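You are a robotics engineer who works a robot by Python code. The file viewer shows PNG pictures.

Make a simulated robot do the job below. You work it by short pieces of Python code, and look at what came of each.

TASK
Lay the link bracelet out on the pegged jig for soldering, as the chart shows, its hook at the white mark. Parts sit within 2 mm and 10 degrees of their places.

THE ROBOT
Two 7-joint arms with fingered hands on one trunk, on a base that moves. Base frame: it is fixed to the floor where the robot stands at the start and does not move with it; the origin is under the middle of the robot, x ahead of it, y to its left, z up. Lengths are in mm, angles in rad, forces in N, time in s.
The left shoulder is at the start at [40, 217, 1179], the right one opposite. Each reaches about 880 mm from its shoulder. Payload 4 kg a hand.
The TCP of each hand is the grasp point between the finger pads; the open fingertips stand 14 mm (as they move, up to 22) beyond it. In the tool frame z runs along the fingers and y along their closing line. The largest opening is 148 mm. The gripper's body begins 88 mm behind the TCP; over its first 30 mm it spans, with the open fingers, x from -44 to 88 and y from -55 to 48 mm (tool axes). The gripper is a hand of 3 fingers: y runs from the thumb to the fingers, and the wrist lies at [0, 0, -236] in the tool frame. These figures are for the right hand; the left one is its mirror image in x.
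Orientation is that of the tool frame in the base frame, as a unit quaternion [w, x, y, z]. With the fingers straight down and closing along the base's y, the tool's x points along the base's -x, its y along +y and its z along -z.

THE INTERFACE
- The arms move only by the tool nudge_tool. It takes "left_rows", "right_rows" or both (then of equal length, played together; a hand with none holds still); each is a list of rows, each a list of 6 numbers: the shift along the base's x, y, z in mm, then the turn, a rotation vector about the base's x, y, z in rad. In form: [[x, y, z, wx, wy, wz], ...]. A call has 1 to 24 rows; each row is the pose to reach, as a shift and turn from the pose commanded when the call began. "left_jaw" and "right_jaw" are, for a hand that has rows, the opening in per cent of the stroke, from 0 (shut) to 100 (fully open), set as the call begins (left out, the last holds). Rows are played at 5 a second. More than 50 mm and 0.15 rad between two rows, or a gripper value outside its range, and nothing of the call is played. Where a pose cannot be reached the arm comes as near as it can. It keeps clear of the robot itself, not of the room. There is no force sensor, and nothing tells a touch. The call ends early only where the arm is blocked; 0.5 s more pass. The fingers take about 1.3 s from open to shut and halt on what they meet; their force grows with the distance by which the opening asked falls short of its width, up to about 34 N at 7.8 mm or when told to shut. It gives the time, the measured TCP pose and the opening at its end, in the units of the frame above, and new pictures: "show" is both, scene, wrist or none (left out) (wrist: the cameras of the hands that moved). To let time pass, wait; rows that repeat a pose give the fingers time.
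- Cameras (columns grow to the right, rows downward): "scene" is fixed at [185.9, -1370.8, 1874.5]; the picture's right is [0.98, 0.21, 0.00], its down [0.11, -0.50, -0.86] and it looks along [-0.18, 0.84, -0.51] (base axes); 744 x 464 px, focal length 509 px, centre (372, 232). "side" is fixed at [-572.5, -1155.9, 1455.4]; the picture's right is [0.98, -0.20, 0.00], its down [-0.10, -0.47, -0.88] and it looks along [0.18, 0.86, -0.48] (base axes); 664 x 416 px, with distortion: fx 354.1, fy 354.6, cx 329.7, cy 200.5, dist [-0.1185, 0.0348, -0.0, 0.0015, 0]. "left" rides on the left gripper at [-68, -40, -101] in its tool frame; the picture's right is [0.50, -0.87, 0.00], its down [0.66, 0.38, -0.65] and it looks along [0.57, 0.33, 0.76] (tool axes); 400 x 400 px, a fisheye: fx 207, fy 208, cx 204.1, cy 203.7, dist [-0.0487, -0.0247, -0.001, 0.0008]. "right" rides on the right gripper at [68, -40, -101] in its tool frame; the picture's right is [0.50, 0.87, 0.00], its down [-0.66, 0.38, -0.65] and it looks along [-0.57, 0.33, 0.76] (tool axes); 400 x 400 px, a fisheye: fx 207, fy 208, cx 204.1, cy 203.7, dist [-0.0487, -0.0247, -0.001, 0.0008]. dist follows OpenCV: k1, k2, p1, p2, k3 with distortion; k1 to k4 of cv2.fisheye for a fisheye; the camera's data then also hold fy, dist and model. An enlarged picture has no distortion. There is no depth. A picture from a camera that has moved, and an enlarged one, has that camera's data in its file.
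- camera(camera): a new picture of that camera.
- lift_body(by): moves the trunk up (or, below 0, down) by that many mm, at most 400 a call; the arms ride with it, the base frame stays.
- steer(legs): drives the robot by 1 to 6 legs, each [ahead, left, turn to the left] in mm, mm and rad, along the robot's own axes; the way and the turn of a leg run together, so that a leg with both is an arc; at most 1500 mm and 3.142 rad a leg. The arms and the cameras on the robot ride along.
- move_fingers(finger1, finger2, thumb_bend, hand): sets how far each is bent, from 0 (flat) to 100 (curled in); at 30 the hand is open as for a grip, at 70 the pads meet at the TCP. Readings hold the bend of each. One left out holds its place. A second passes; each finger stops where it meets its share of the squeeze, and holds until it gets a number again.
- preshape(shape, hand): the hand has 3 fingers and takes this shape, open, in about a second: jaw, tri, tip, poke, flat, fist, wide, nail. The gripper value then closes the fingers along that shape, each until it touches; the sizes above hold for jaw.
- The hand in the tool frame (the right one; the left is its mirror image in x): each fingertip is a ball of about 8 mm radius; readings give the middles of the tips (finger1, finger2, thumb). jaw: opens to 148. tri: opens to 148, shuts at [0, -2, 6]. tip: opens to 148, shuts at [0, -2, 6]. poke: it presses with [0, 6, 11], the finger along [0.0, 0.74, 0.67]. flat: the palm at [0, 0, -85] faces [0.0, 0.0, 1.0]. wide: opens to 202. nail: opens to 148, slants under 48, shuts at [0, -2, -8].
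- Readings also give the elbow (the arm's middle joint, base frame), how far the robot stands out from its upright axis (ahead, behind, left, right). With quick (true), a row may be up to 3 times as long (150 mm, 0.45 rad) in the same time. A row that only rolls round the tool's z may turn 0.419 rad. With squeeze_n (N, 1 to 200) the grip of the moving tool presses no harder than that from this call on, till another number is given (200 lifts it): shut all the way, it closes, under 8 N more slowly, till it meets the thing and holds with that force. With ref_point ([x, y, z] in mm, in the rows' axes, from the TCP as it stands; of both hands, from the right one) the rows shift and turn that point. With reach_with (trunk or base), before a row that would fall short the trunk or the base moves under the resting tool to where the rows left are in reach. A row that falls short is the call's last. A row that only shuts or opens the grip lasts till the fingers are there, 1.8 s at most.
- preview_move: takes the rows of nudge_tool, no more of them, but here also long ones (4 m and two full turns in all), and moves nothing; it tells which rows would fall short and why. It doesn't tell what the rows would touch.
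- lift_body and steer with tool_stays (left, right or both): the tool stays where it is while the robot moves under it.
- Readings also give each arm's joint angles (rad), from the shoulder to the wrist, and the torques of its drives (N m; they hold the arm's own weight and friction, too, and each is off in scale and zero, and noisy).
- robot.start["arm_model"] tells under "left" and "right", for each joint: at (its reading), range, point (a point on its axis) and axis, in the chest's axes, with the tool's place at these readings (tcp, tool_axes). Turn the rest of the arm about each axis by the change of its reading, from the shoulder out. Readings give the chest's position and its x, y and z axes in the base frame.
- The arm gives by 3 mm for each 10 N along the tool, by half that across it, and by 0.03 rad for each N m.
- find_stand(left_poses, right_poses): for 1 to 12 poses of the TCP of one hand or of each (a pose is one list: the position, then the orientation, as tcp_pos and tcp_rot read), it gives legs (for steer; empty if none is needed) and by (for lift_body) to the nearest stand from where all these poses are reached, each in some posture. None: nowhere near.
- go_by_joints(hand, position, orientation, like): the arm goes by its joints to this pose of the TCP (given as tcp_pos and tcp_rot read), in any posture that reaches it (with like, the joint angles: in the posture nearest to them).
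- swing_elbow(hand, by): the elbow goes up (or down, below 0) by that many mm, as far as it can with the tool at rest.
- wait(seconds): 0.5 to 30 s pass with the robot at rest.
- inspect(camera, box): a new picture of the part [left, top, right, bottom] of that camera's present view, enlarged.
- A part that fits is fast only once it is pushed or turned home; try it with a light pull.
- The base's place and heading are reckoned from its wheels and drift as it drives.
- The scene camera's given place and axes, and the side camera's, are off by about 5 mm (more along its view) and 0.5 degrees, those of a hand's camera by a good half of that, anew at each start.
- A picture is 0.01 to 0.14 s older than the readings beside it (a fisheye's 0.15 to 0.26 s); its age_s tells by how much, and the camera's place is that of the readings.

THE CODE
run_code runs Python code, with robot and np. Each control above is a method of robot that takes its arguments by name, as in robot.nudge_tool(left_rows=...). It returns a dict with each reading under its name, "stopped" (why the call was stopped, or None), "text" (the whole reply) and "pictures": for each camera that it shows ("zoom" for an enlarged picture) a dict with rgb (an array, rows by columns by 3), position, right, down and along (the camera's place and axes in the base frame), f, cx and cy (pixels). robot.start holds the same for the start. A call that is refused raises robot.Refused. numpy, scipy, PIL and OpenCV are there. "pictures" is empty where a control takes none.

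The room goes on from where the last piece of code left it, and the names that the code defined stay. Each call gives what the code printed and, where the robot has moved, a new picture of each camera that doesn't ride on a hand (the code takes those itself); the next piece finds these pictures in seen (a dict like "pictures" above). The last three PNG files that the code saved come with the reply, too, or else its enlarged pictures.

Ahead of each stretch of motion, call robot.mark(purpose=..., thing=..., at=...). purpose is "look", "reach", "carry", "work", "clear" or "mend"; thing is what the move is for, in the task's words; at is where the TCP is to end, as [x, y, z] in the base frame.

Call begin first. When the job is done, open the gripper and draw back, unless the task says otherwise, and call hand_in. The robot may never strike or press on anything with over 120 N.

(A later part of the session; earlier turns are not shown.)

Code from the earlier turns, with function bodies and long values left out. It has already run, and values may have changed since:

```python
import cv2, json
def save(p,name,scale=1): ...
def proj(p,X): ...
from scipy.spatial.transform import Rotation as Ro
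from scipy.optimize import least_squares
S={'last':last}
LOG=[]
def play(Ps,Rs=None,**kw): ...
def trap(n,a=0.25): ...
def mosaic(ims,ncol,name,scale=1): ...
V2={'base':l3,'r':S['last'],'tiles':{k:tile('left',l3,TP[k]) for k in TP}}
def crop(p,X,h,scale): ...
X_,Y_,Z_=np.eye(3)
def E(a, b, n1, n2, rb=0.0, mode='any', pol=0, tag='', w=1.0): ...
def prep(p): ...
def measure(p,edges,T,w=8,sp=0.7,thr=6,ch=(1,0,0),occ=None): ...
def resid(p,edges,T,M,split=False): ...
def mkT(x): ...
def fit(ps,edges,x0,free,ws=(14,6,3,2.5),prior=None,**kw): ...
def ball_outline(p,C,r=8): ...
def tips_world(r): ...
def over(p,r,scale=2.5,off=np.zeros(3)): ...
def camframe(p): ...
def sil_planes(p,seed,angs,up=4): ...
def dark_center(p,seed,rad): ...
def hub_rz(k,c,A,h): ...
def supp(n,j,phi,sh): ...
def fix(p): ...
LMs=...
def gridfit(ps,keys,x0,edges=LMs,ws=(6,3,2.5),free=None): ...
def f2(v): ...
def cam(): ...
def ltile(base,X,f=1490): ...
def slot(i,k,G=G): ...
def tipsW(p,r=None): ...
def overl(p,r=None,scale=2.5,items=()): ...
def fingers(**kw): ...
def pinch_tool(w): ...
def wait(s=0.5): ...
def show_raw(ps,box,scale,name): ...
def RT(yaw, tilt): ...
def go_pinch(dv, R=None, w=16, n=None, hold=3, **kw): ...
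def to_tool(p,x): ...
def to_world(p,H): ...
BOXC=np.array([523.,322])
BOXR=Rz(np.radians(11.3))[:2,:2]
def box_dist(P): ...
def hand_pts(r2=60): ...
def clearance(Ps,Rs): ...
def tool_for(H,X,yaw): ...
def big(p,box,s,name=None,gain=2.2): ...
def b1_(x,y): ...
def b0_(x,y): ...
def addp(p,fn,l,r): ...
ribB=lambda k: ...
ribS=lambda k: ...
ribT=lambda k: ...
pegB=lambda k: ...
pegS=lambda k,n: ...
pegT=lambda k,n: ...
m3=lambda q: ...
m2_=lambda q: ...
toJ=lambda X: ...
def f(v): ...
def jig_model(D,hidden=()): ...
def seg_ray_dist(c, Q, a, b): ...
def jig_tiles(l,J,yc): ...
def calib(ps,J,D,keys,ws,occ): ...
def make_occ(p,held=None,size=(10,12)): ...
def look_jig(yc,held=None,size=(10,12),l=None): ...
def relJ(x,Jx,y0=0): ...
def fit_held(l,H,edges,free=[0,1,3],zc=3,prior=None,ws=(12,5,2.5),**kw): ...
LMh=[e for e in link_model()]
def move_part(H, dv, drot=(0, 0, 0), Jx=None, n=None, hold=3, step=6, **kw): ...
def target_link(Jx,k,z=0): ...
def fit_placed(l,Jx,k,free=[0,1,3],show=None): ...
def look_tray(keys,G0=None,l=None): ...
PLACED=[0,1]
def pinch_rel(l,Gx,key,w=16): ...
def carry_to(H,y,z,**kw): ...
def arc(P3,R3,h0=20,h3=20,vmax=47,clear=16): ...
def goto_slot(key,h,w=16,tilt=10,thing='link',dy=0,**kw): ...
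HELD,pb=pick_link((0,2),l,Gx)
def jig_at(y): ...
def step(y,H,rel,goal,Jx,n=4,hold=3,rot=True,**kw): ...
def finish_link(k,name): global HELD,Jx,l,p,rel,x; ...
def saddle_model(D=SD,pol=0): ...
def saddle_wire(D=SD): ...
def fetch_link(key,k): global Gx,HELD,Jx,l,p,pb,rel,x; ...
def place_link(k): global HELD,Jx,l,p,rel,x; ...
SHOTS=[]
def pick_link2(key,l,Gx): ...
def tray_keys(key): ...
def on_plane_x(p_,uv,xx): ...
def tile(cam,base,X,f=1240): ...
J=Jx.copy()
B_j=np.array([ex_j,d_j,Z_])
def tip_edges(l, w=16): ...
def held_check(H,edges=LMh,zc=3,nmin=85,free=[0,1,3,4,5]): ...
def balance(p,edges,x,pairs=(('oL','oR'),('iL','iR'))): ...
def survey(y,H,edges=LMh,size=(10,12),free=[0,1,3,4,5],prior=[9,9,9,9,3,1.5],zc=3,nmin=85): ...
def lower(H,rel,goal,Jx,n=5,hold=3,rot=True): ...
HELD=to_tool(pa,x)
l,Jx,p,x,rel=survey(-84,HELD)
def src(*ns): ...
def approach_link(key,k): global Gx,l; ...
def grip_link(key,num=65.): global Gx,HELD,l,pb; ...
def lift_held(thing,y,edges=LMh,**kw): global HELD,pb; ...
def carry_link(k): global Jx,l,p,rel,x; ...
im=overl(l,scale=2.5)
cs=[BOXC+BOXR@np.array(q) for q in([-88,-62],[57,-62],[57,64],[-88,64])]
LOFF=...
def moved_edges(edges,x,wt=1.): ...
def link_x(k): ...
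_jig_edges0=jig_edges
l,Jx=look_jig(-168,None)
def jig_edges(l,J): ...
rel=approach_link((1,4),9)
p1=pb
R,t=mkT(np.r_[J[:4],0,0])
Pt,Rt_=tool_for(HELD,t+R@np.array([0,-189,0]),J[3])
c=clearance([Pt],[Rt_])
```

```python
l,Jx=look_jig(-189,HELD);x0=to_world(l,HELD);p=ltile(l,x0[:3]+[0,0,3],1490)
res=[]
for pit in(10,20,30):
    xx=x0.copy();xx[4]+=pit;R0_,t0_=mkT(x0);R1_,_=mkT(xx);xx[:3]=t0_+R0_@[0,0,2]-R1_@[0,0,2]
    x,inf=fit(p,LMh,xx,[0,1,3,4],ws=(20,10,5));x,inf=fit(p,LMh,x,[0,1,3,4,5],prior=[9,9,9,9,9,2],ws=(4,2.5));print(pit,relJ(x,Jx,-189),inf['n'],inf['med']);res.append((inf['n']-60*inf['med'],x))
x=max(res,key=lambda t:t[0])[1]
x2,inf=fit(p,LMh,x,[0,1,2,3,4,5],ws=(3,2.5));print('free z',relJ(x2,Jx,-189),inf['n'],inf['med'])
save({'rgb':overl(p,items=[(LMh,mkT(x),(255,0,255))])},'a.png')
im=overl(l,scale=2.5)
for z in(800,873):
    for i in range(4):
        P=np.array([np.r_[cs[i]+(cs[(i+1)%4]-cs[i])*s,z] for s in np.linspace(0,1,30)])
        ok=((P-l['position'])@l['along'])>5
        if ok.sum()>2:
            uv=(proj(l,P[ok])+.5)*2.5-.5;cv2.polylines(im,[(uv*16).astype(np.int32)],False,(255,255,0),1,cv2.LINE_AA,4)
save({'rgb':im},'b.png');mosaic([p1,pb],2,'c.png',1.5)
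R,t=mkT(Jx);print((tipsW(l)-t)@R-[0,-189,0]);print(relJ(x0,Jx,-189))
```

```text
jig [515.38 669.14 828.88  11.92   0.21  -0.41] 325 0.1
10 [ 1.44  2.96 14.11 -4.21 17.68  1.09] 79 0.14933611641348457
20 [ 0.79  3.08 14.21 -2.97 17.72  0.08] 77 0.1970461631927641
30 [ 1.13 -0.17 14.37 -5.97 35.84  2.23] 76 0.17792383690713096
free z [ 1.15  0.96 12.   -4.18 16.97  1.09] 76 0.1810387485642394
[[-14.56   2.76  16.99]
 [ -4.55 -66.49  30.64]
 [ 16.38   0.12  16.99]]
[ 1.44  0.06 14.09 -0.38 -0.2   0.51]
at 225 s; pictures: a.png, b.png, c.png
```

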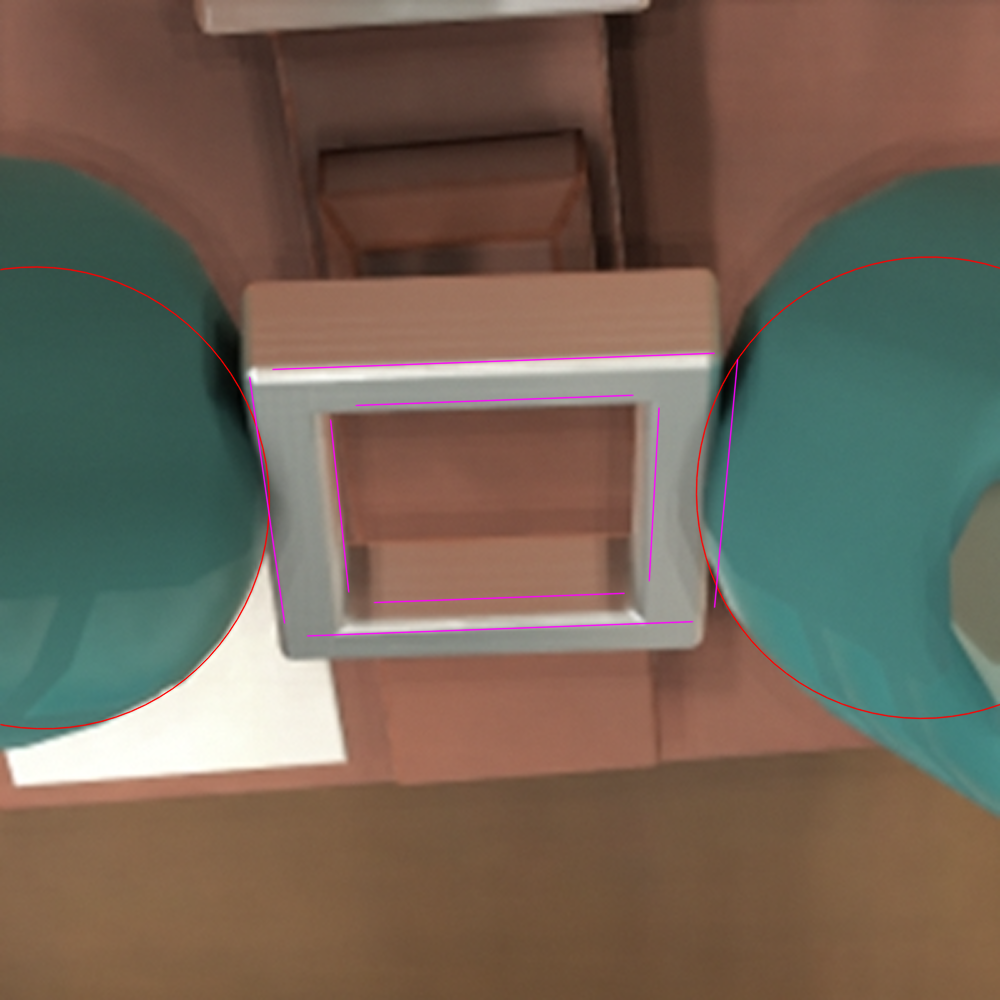

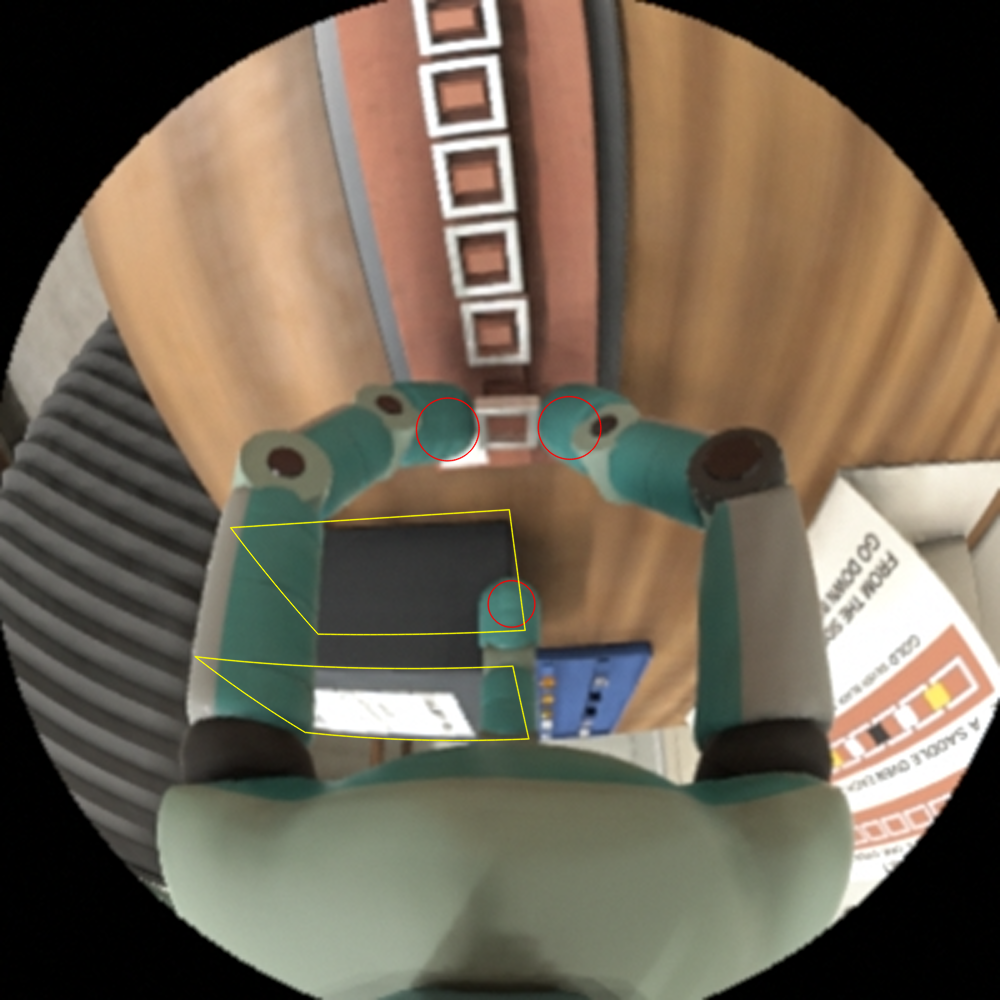

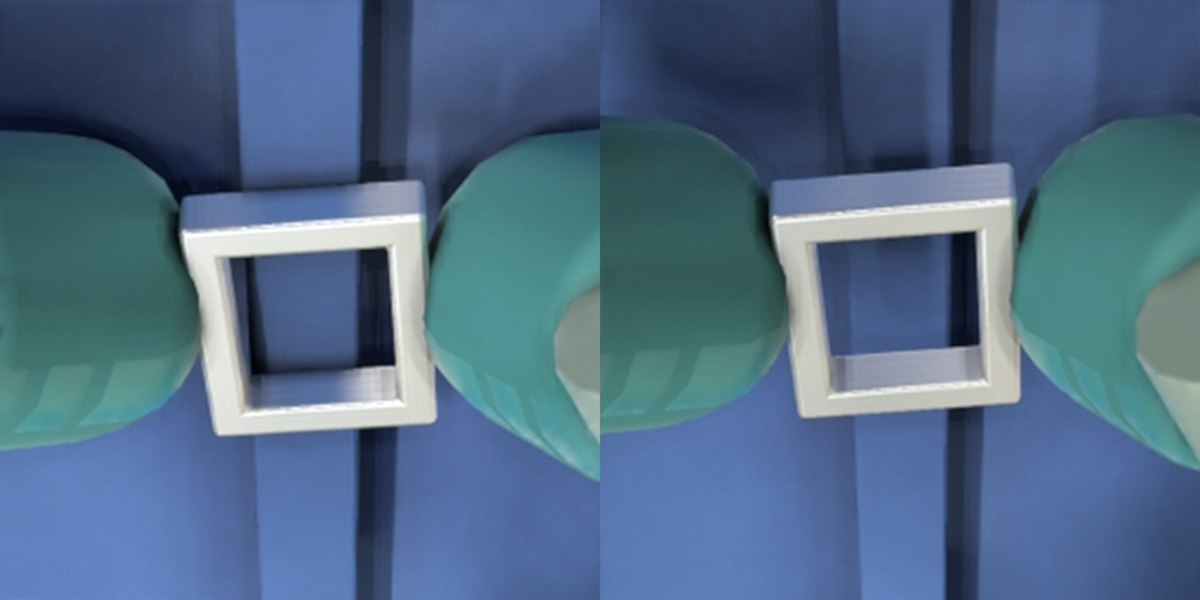

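```python
def pnp(p,pts,uvs,x0,free=[0,1,2,3,4,5],sc=2.5):
    uvs=(np.array(uvs,float)+.5)/sc-.5;x=np.array(x0,float)
    def f(v):
        y=x.copy();y[free]=v;R,t=mkT(y);return (proj(p,np.array(pts)@R.T+t)-uvs).ravel()
    s=least_squares(f,x[free]);x[free]=s.x;return x,np.abs(s.fun).max()
pts=[[-7.9,9.4,3.9],[7.9,9.4,3.9],[-7.9,-9.4,3.9],[7.9,-9.4,3.9],[-7.9,9.4,.1],[7.9,9.4,.1],[-5.5,7,3.9],[5.5,7,3.9],[-5.5,-7,3.9],[5.5,-7,3.9]]
uvs=[(247,372),(718,358),(286,658),(702,645),(244,285),(717,270),(318,412),(645,402),(337,628),(642,620)]
x,e=pnp(p,pts,uvs,x0);print(relJ(x,Jx,-189),e)
LM0=[dict(e_,pol=0) for e_ in LMh]+[E([-7,9.5,0],[7,9.5,0],Y_,-Z_,.3,'sil',0,'bN'),E([-4.5,-6.9,0],[4.5,-6.9,0],Y_,-Z_,.3,'sil',0,'bF')]
x2,inf=fit(p,LM0,x,[0,1,2,3,4,5],ws=(3,2.5));print(relJ(x2,Jx,-189),inf['n'],inf['med'])
x3=x.copy();x3,e=pnp(p,pts,uvs,x0,[0,1,3,4,5]);print('z fixed',relJ(x3,Jx,-189),e)
save({'rgb':overl(p,items=[(LM0,mkT(x2),(255,0,255))])},'a.png')
# the last arc
Pa,Ra=LOG[-2][0],LOG[-2][1];Pb,Rb=LOG[-1][0],LOG[-1][1];sv=(S['P'],S['R']);S['P'],S['R']=Pa,Ra
Ps,Rs=arc(Pb,Rb,70,70);S['P'],S['R']=sv
pts_,rad=hand_pts()
for P,R_ in zip(Ps,Rs): d=box_dist(P+S['off']+pts_@R_.T)-rad;print(np.round(P),'link',round(d[-1],1),'min',round(d.min(),1),d.argmin())
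```

```text
[ 0.99  0.85 12.88 -3.9  14.37  0.37] 2.7191383460723273
[ 0.62 -2.37  9.4  -3.15 12.89 -0.23] 153 0.3650374556257965
z fixed [ 1.08  1.99 14.09 -3.91 14.86  0.37] 2.4657155016250414
arc len 350 rows 12 step 42 up 100 90 clear 5 top 913
[581. 193. 838.] link 57.3 min 25.8 2
[581. 199. 855.] link 52.0 min 24.8 2
[579. 218. 877.] link 32.5 min 20.0 1
[576. 255. 897.] link 5.0 min 5.0 14
[573. 296. 908.] link 14.4 min 14.4 14
[569. 338. 913.] link 19.1 min 19.1 14
[565. 380. 912.] link 18.1 min 18.1 14
[562. 421. 904.] link 28.1 min 25.6 4
[559. 455. 890.] link 55.5 min 11.0 4
[557. 473. 871.] link 73.6 min 6.7 4
[557. 478. 856.] link 78.7 min 7.3 5
[557. 478. 851.] link 79.1 min 5.9 5
at 225 s; pictures: a.png
```

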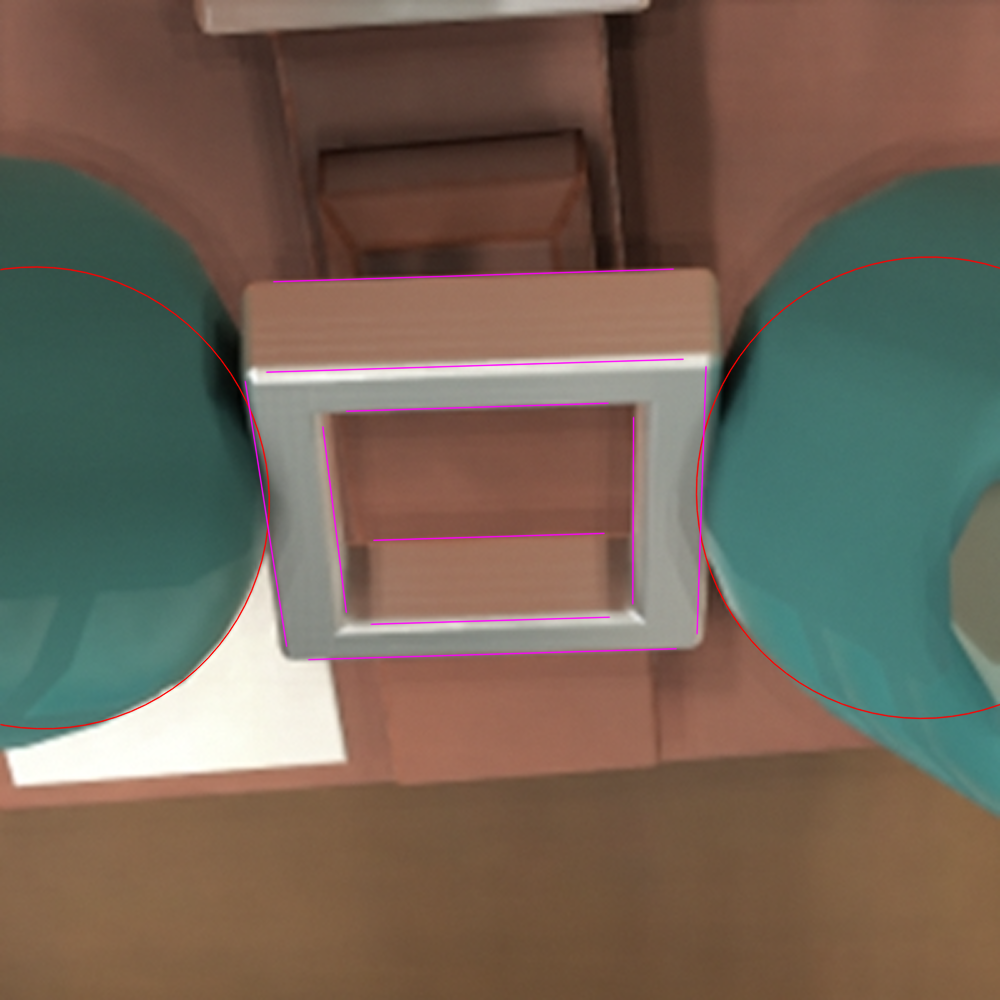

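```python
def arc(P3,R3,h0=20,h3=20,vmax=47,clear=18,r2=None):
    P0=S['P'];P3=np.array(P3,float);w=Ro.from_matrix(R3@S['R'].T).as_rotvec();t=np.linspace(0,1,300)[:,None];best=None
    pts,rad=hand_pts(S.get('r2',60));cl=lambda P,R:box_dist(P+S['off']+pts@R.T)-rad
    c0,c3=cl(P0,S['R'])-1.5,cl(P3,R3)-1.5
    for a in range(h0,300,10):
        for b in range(h3,300,10):
            C=(1-t)**3*P0+3*(1-t)**2*t*(P0+Z_*a)+3*(1-t)*t**2*(P3+Z_*b)+t**3*P3
            L=np.r_[0,np.cumsum(np.linalg.norm(np.diff(C,axis=0),axis=1))]
            if best is not None and L[-1]>=best[0]: continue
            ok=True;c=99
            for i in range(0,300,5):
                d=cl(C[i],Ro.from_rotvec(w*L[i]/L[-1]).as_matrix()@S['R'])
                need=np.minimum(clear,np.minimum(c0+max(0,L[i]-25)*.12,c3+max(0,L[-1]-L[i]-25)*.12));need[-1]=min(22,c0[-1],c3[-1])
                if (d<need).any(): ok=False;break
                c=min(c,d[-1])
            if ok: best=(L[-1],C,L,a,b,c)
    Lt,C,L,a,b,c=best
    for n in range(6,21):
        tt=(np.arange(n)+.5);v=np.minimum(1,np.minimum(tt/3.5,(n-tt)/4));s=np.cumsum(v)/v.sum()
        if Lt/v.sum()<=vmax: break
    assert Lt/v.sum()<49.5
    Ps=[np.array([np.interp(k*Lt,L,C[:,i]) for i in range(3)]) for k in s];Rs=[Ro.from_rotvec(w*k).as_matrix()@S['R'] for k in s]
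    print('arc len %.0f rows %d step %.0f up %d %d part clear %.0f top %.0f'%(Lt,n,Lt/v.sum(),a,b,c,C[:,2].max()));return Ps,Rs
VE=[E([s*8,9.5,.5],[s*8,9.5,3.2],Y_,X_*s,.3,'any',0,'v'+'LR'[s>0]) for s in(-1,1)]
def widths(p,x):
    M=measure(p,VE,mkT(x),4,sp=.3,thr=3);r=resid(p,VE,mkT(x),M,True);return {VE[i]['tag']:(round(float(np.median(v)),2),len(v)) for i,v in r.items()}
for q in(p1,pb):
    xq,inf=fit(q,LMh,to_world(q,HELD),[0,1,3,4,5],ws=(14,6,3,2.5));print(widths(q,xq))
print(widths(p,x3),widths(p,x))
for e_ in (x3,x):
    M=measure(p,LM0,mkT(e_),4);print({LM0[i]['tag']:round(float(np.median(v))/LM0[i]['w'],2) for i,v in resid(p,LM0,mkT(e_),M,True).items()})
save({'rgb':big(p,(80,90,310,290),4.5,gain=1.3)},'a.png')
```

```text
{'vL': (-0.82, 4), 'vR': (0.08, 9)}
{'vL': (-3.13, 3), 'vR': (1.65, 9)}
{'vL': (-1.11, 9), 'vR': (-1.96, 9)} {'vL': (0.2, 9), 'vR': (-0.66, 9)}
{'oL': -0.86, 'oF': -0.71, 'oR': -1.17, 'oN': 2.77, 'iL': 1.35, 'iF': 1.75, 'iR': 3.18, 'iN': -1.0, 'bN': -1.57, 'bF': -2.01}
{'oL': 0.16, 'oF': -0.61, 'oR': -0.12, 'oN': 2.73, 'iL': 0.68, 'iF': 1.6, 'iR': 3.24, 'iN': -0.71, 'bN': -1.09, 'bF': -1.56}
at 225 s; pictures: a.png
```

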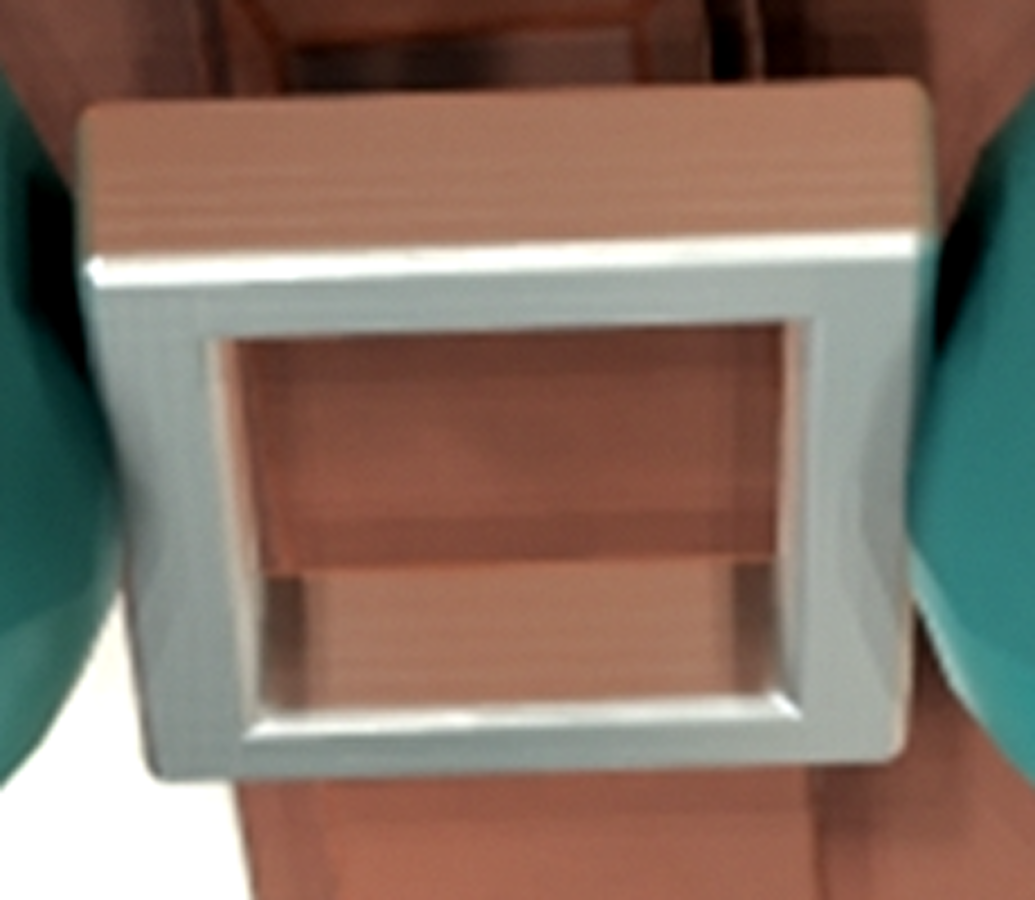

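```python
LMq=[dict(e_,w=1.) for e_ in LM0 if e_['tag'] in('oF','bN','iN','bF','oL','oR')]+VE
xq,inf=fit(p,LMq,x,[0,1,2,3,4,5],prior=[9,9,1,9,9,1],ws=(4,2.5),thr=4);print(relJ(xq,Jx,-189),inf['n'],inf['med'])
xq,inf=fit(p,LMq,x,[0,1,3,4,5],prior=[9,9,1,9,9,1],ws=(4,2.5),thr=4);rel=relJ(xq,Jx,-189);print(rel,inf['n'],inf['med'])
save({'rgb':overl(p,items=[(LMq,mkT(xq),(255,0,255))])},'a.png')
Hn=to_tool(p,xq)
Rj=mkT(Jx)[0];dr=-rel[3:];w=Rj@np.radians([dr[1],dr[2],dr[0]]);C=S['P']+S['R']@Hn[1];Rn=Ro.from_rotvec(w).as_matrix()@S['R']
for z in(6,0):
    Pn=C+Rj@(np.array([0,-.5,z])-rel[:3])-Rn@Hn[1]
    print(clearance([Pn+S['off']],[Rn]),robot.preview_move(left_rows=[[float(v) for v in np.r_[Pn-S['P'],w]]])['text'][:400])
    pts_,rad=hand_pts();print(np.round(((Pn+pts_@Rn.T-Jx[:3])@Rj)[:,2]-rad,0))
```

```text
[ 0.93  0.54 12.55 -3.92 14.66  0.46] 95 0.2719019215811582
[ 0.96  0.84 12.88 -3.87 14.85  0.43] 93 0.2526977520741904
17.186729976227756 every row is in reach
left fingertips at the last pose, as now bent (base frame): [[538.0, 482.0, 836.0], [565.0, 424.0, 867.0], [569.0, 488.0, 838.0]]
[-4.  7. 27. 68. 27. 46. 73. 94. -3. 10. 30. 70. 74. 54. -5.]
17.214901667994535 every row is in reach
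left fingertips at the last pose, as now bent (base frame): [[538.0, 482.0, 830.0], [565.0, 424.0, 861.0], [569.0, 488.0, 832.0]]
[-10.   1.  21.  62.  21.  40.  67.  88.  -9.   4.  24.  64.  68.  48. -11.]
at 225 s; pictures: scene, side, a.png
```

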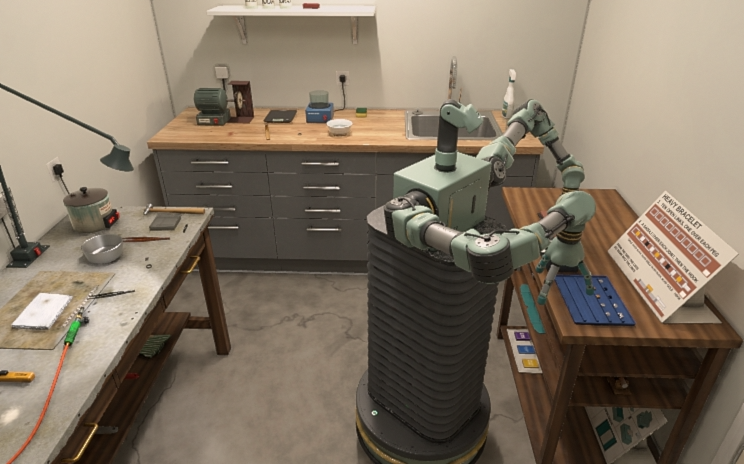

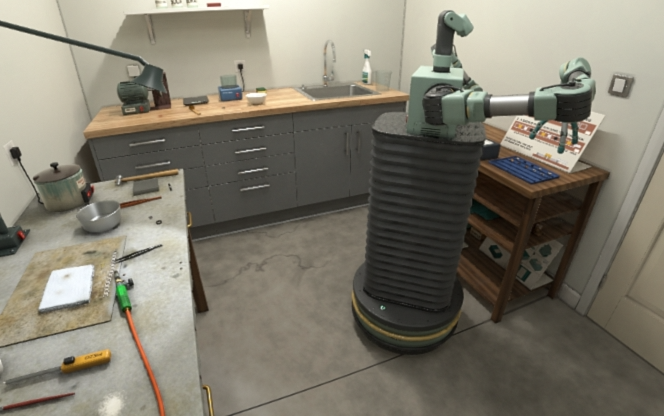

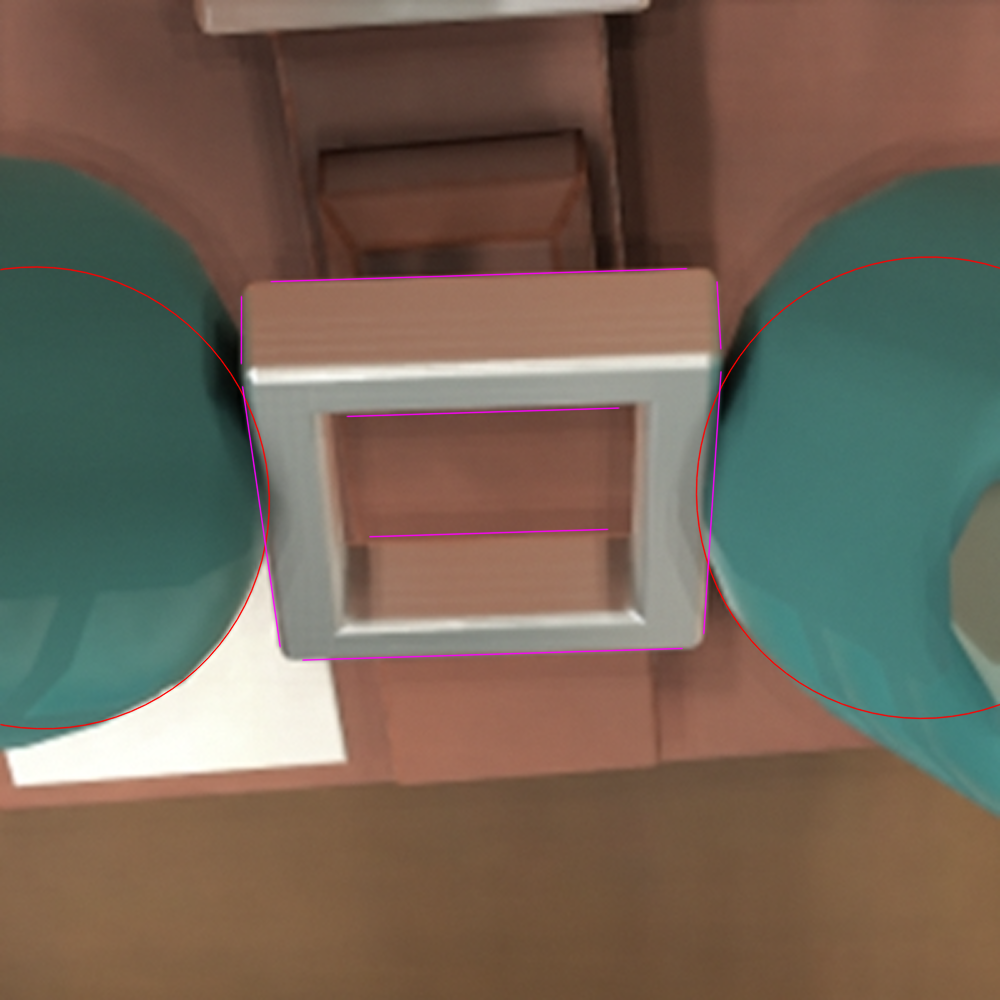

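```python
HELD=Hn;goal=np.array([0,-.4,6.8]);dv=goal-rel[:3]
Ps=[];Rs=[]
for s_ in trap(6,.35):
    R_=Ro.from_rotvec(w*s_).as_matrix()@S['R'];Ps.append(C+Rj@(dv*s_)-R_@HELD[1]);Rs.append(R_)
play(Ps+Ps[-1:]*3,Rs+Rs[-1:]*3)
def survey_q(y,H,edges):
    l,Jx=look_jig(y,H);x0=to_world(l,H);p=ltile(l,x0[:3]+[0,0,3],1490)
    x,inf=fit(p,edges,x0,[0,1,3],ws=(8,5),thr=4);x,inf=fit(p,edges,x,[0,1,3,4,5],prior=[9,9,9,9,3,1],ws=(4,2.5),thr=4)
    rel=relJ(x,Jx,y);print('held moved',(x-x0)[:3]@B_j.T,(x-x0)[3:],'rel',rel,inf['n'],round(inf['med'],2))
    save({'rgb':overl(p,items=[(edges,mkT(x),(255,0,255))])},'a.png');return l,Jx,p,x,rel
l,Jx,p,x,rel=survey_q(-189,HELD,LMq)
```

```text
t 227.3 stopped None tcp [555.1 478.7 848.4] err [-0.79 -1.59  2.11] rot err deg [ 0.19  0.18 -0.16]
jig [514.56 668.89 826.72  11.9   -0.03  -0.38] 212 0.13
held moved [-0.04  0.18  0.  ] [-0.03  0.93  0.07] rel [ 0.06 -0.65  6.57 -0.03  1.16 -0.32] 90 0.2
at 227 s; pictures: scene, side, a.png
```

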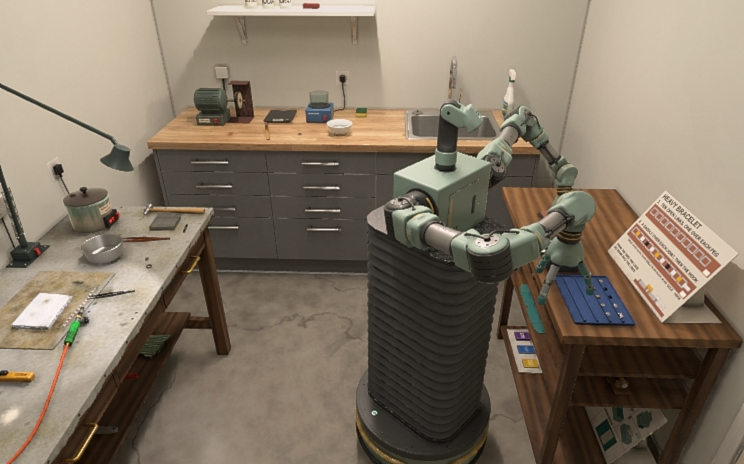

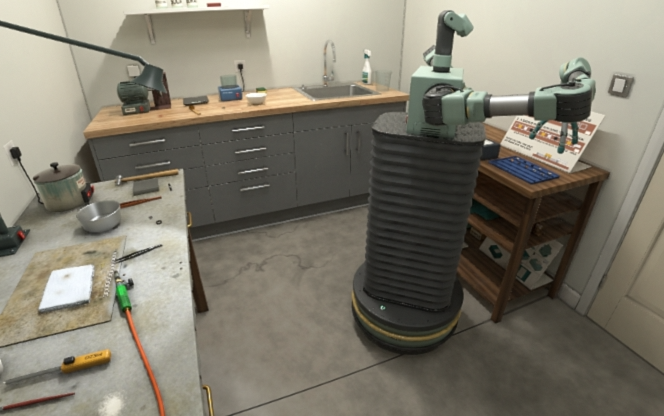

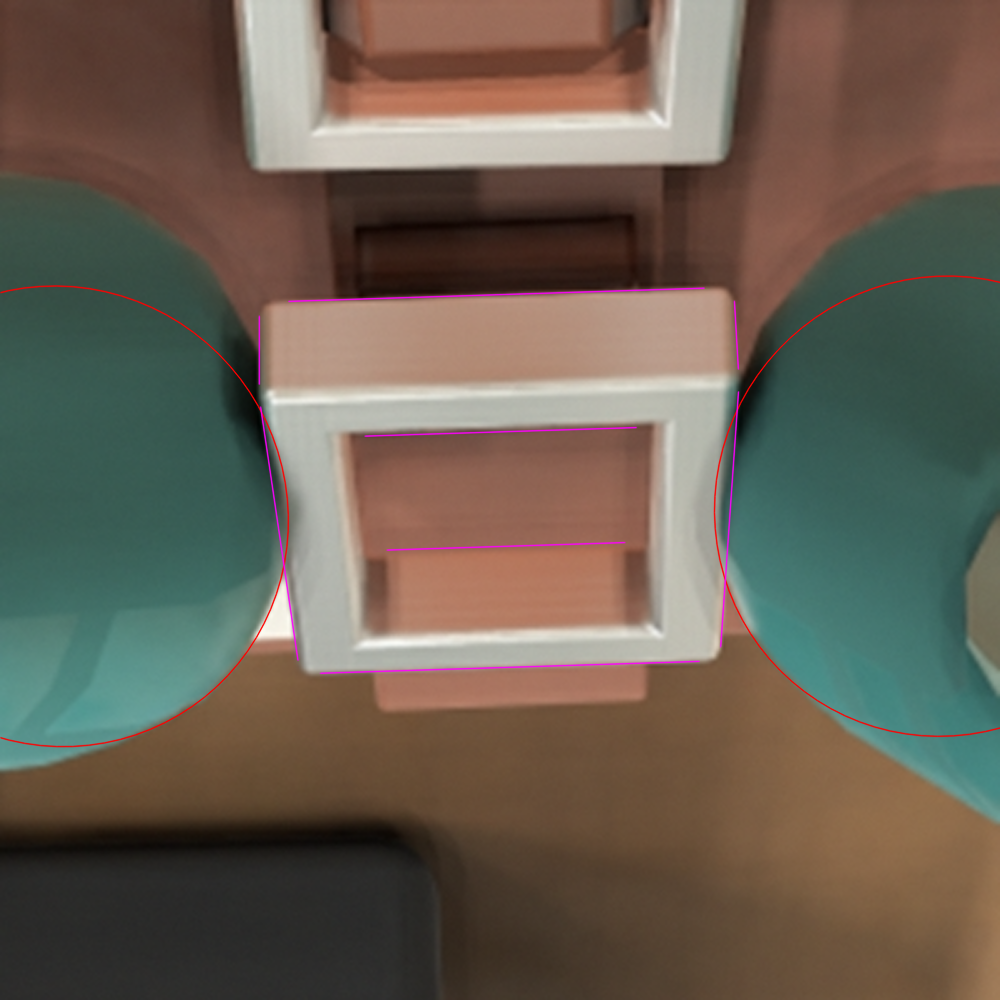

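```python
HELD=to_tool(p,x);lower(HELD,rel,[0,-.3,.2],Jx,n=3,rot=False)
l,Jx,p,x,rel=survey_q(-189,HELD,LMq)
for k in(7,8): fit_placed(l,Jx,k,[0,1,3])
```

```text
t 228.6 stopped None tcp [553.2 480.4 842.2] err [-2.6  -0.22  2.27] rot err deg [ 0.19  0.18 -0.16]
jig [514.55 669.92 827.59  11.98   0.03  -0.78] 185 0.09
held moved [0.47 0.15 0.  ] [ 0.03 -0.98 -3.11] rel [-0.04  0.55  0.57 -0.01  0.18 -3.02] 76 0.22
link 7 [-0.18  0.39  0.    0.08  0.    0.  ] 114 0.38
link 8 [ 0.46  0.29 -0.01 -2.09 -0.03 -0.  ] 112 0.44
at 229 s; pictures: scene, side, a.png
```

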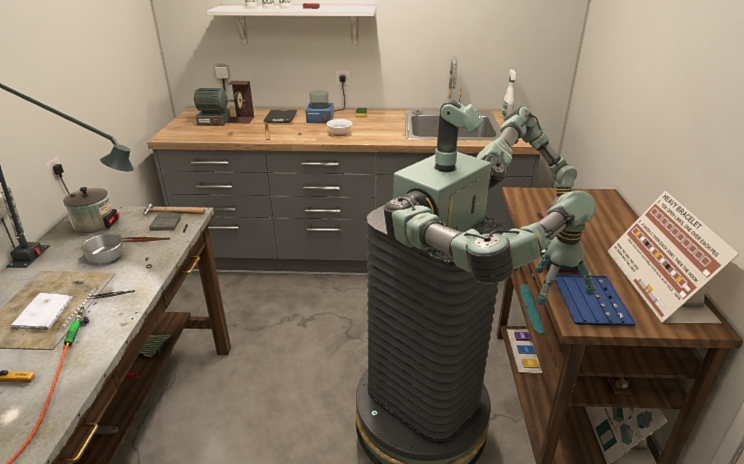

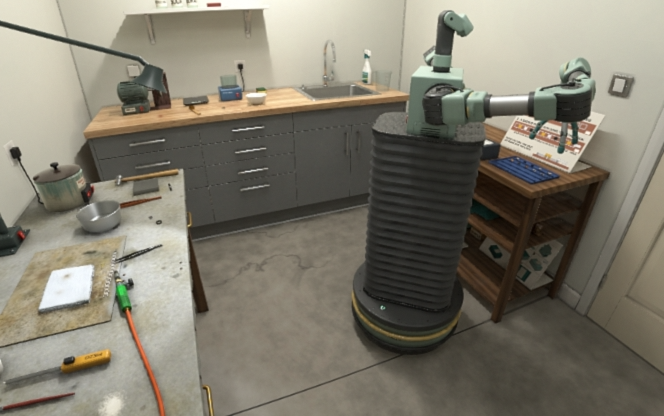

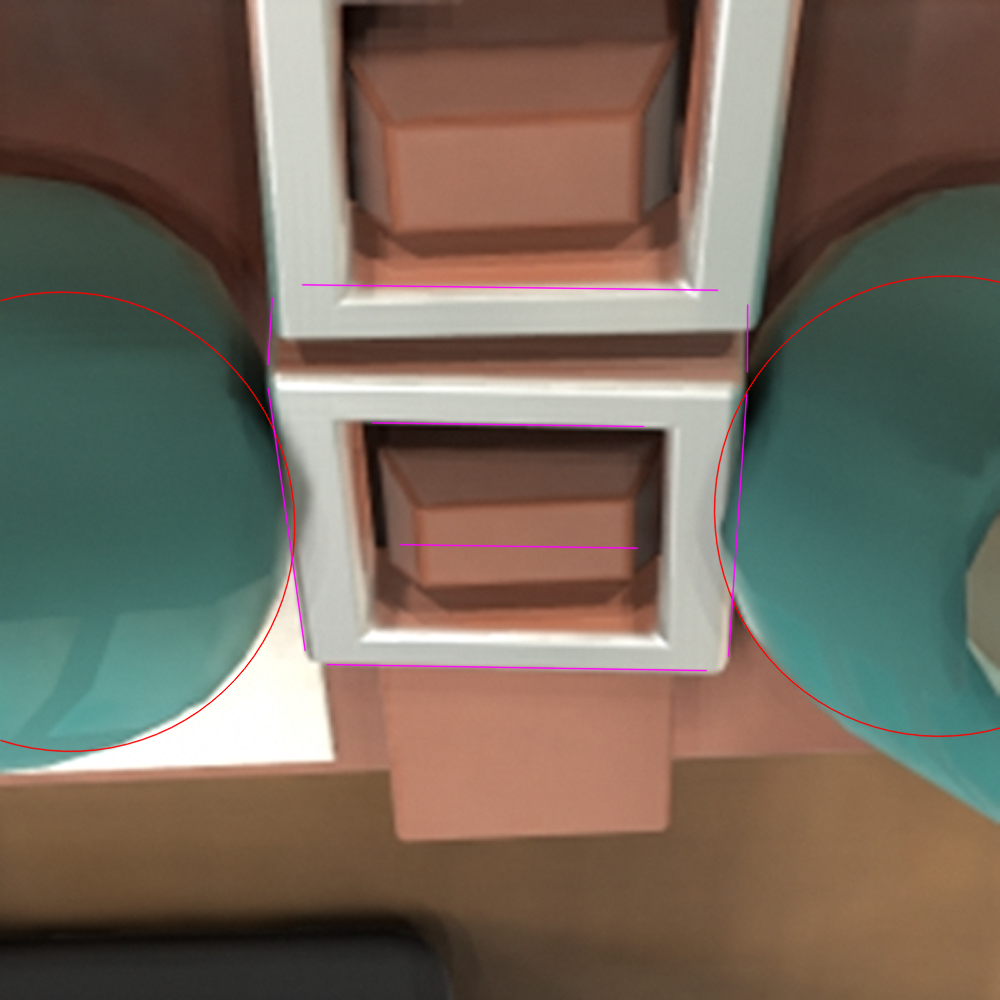

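```python
robot.mark(purpose='clear',thing='tenth link',at=[float(v) for v in l['tcp']+[0,0,15]])
fingers(finger1=62.4,thumb_bend=62.4);PLACED.append(9)
l,Jx=look_jig(-189,None)
for k in(7,8): fit_placed(l,Jx,k,[0,1,3])
fit_placed(l,Jx,9,[0,1,3,4,5])
p,x,rel=fit_placed(l,Jx,9,[0,1,3])
save({'rgb':overl(p,items=[(LMs,mkT(x),(255,0,255))])},'a.png')
```

```text
t 230.0 None bend [63.0, 42.0, 64.0] tips [[-18.1, 10.8, 5.6], [-0.3, -21.0, 5.8]] dist 36.44
jig [514.6  669.86 827.63  11.98   0.    -0.75] 197 0.1
link 7 [-0.19  0.4   0.    0.03  0.    0.  ] 114 0.38
link 8 [ 0.44  0.29 -0.01 -2.11 -0.03 -0.  ] 112 0.36
link 9 [ 0.05  0.66 -0.    0.61 -0.52 -0.19] 90 0.35
link 9 [ 0.05  0.54 -0.    0.5   0.01  0.  ] 89 0.55
at 230 s; pictures: scene, side, a.png
```

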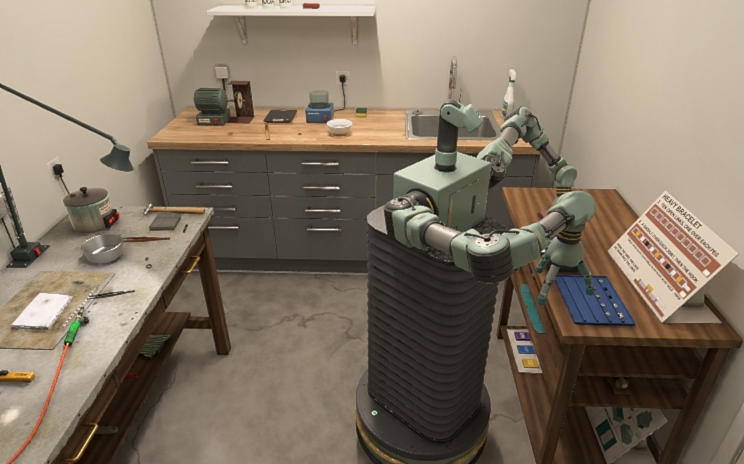

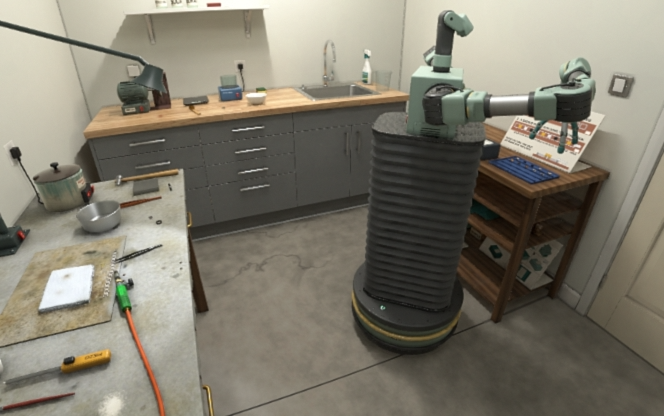

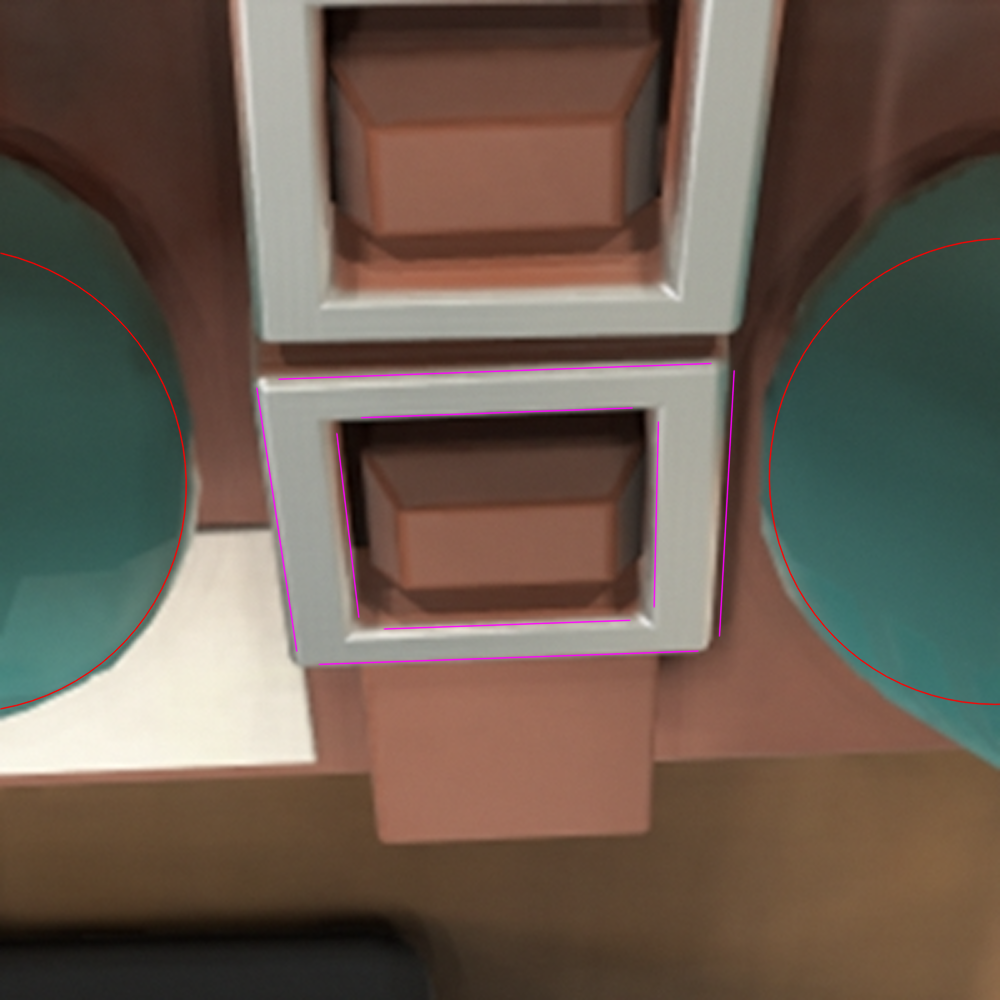

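```python
LOFF[9]=(-.1,.48,.5)
print(len(SHOTS),[list(s[2].keys()) for s in SHOTS])
ims=[]
for s in SHOTS[-5:]:
    for kk in s[2]:
        if kk[0]==2: ims.append(crop(s[2][kk],slot(*kk,s[1])+[0,0,4],110,1.6))
mosaic(ims,4,'a.png')
ims=[]
for s in SHOTS[-5:]:
    for kk in s[2]:
        if kk[0]==3: ims.append(crop(s[2][kk],slot(*kk,s[1])+[0,0,4],110,1.6))
mosaic(ims,4,'b.png')
print(type(V2), V2.keys() if hasattr(V2,'keys') else len(V2))
```

```text
7 [[(2, 2), (2, 3), (2, 4), (3, 2), (3, 3), (3, 4)], [(2, 3), (2, 4), (3, 3), (3, 4)], [(2, 0), (2, 1), (3, 0), (3, 1)], [(2, 0), (2, 1), (2, 2), (3, 0), (3, 1), (3, 2)], [(2, 1), (2, 2), (2, 3), (3, 1), (3, 2), (3, 3)], [(2, 2), (2, 3), (2, 4), (3, 2), (3, 3), (3, 4)], [(2, 3), (2, 4), (3, 3), (3, 4)]]
<class 'dict'> dict_keys(['base', 'r', 'tiles'])
at 230 s; pictures: a.png, b.png
```

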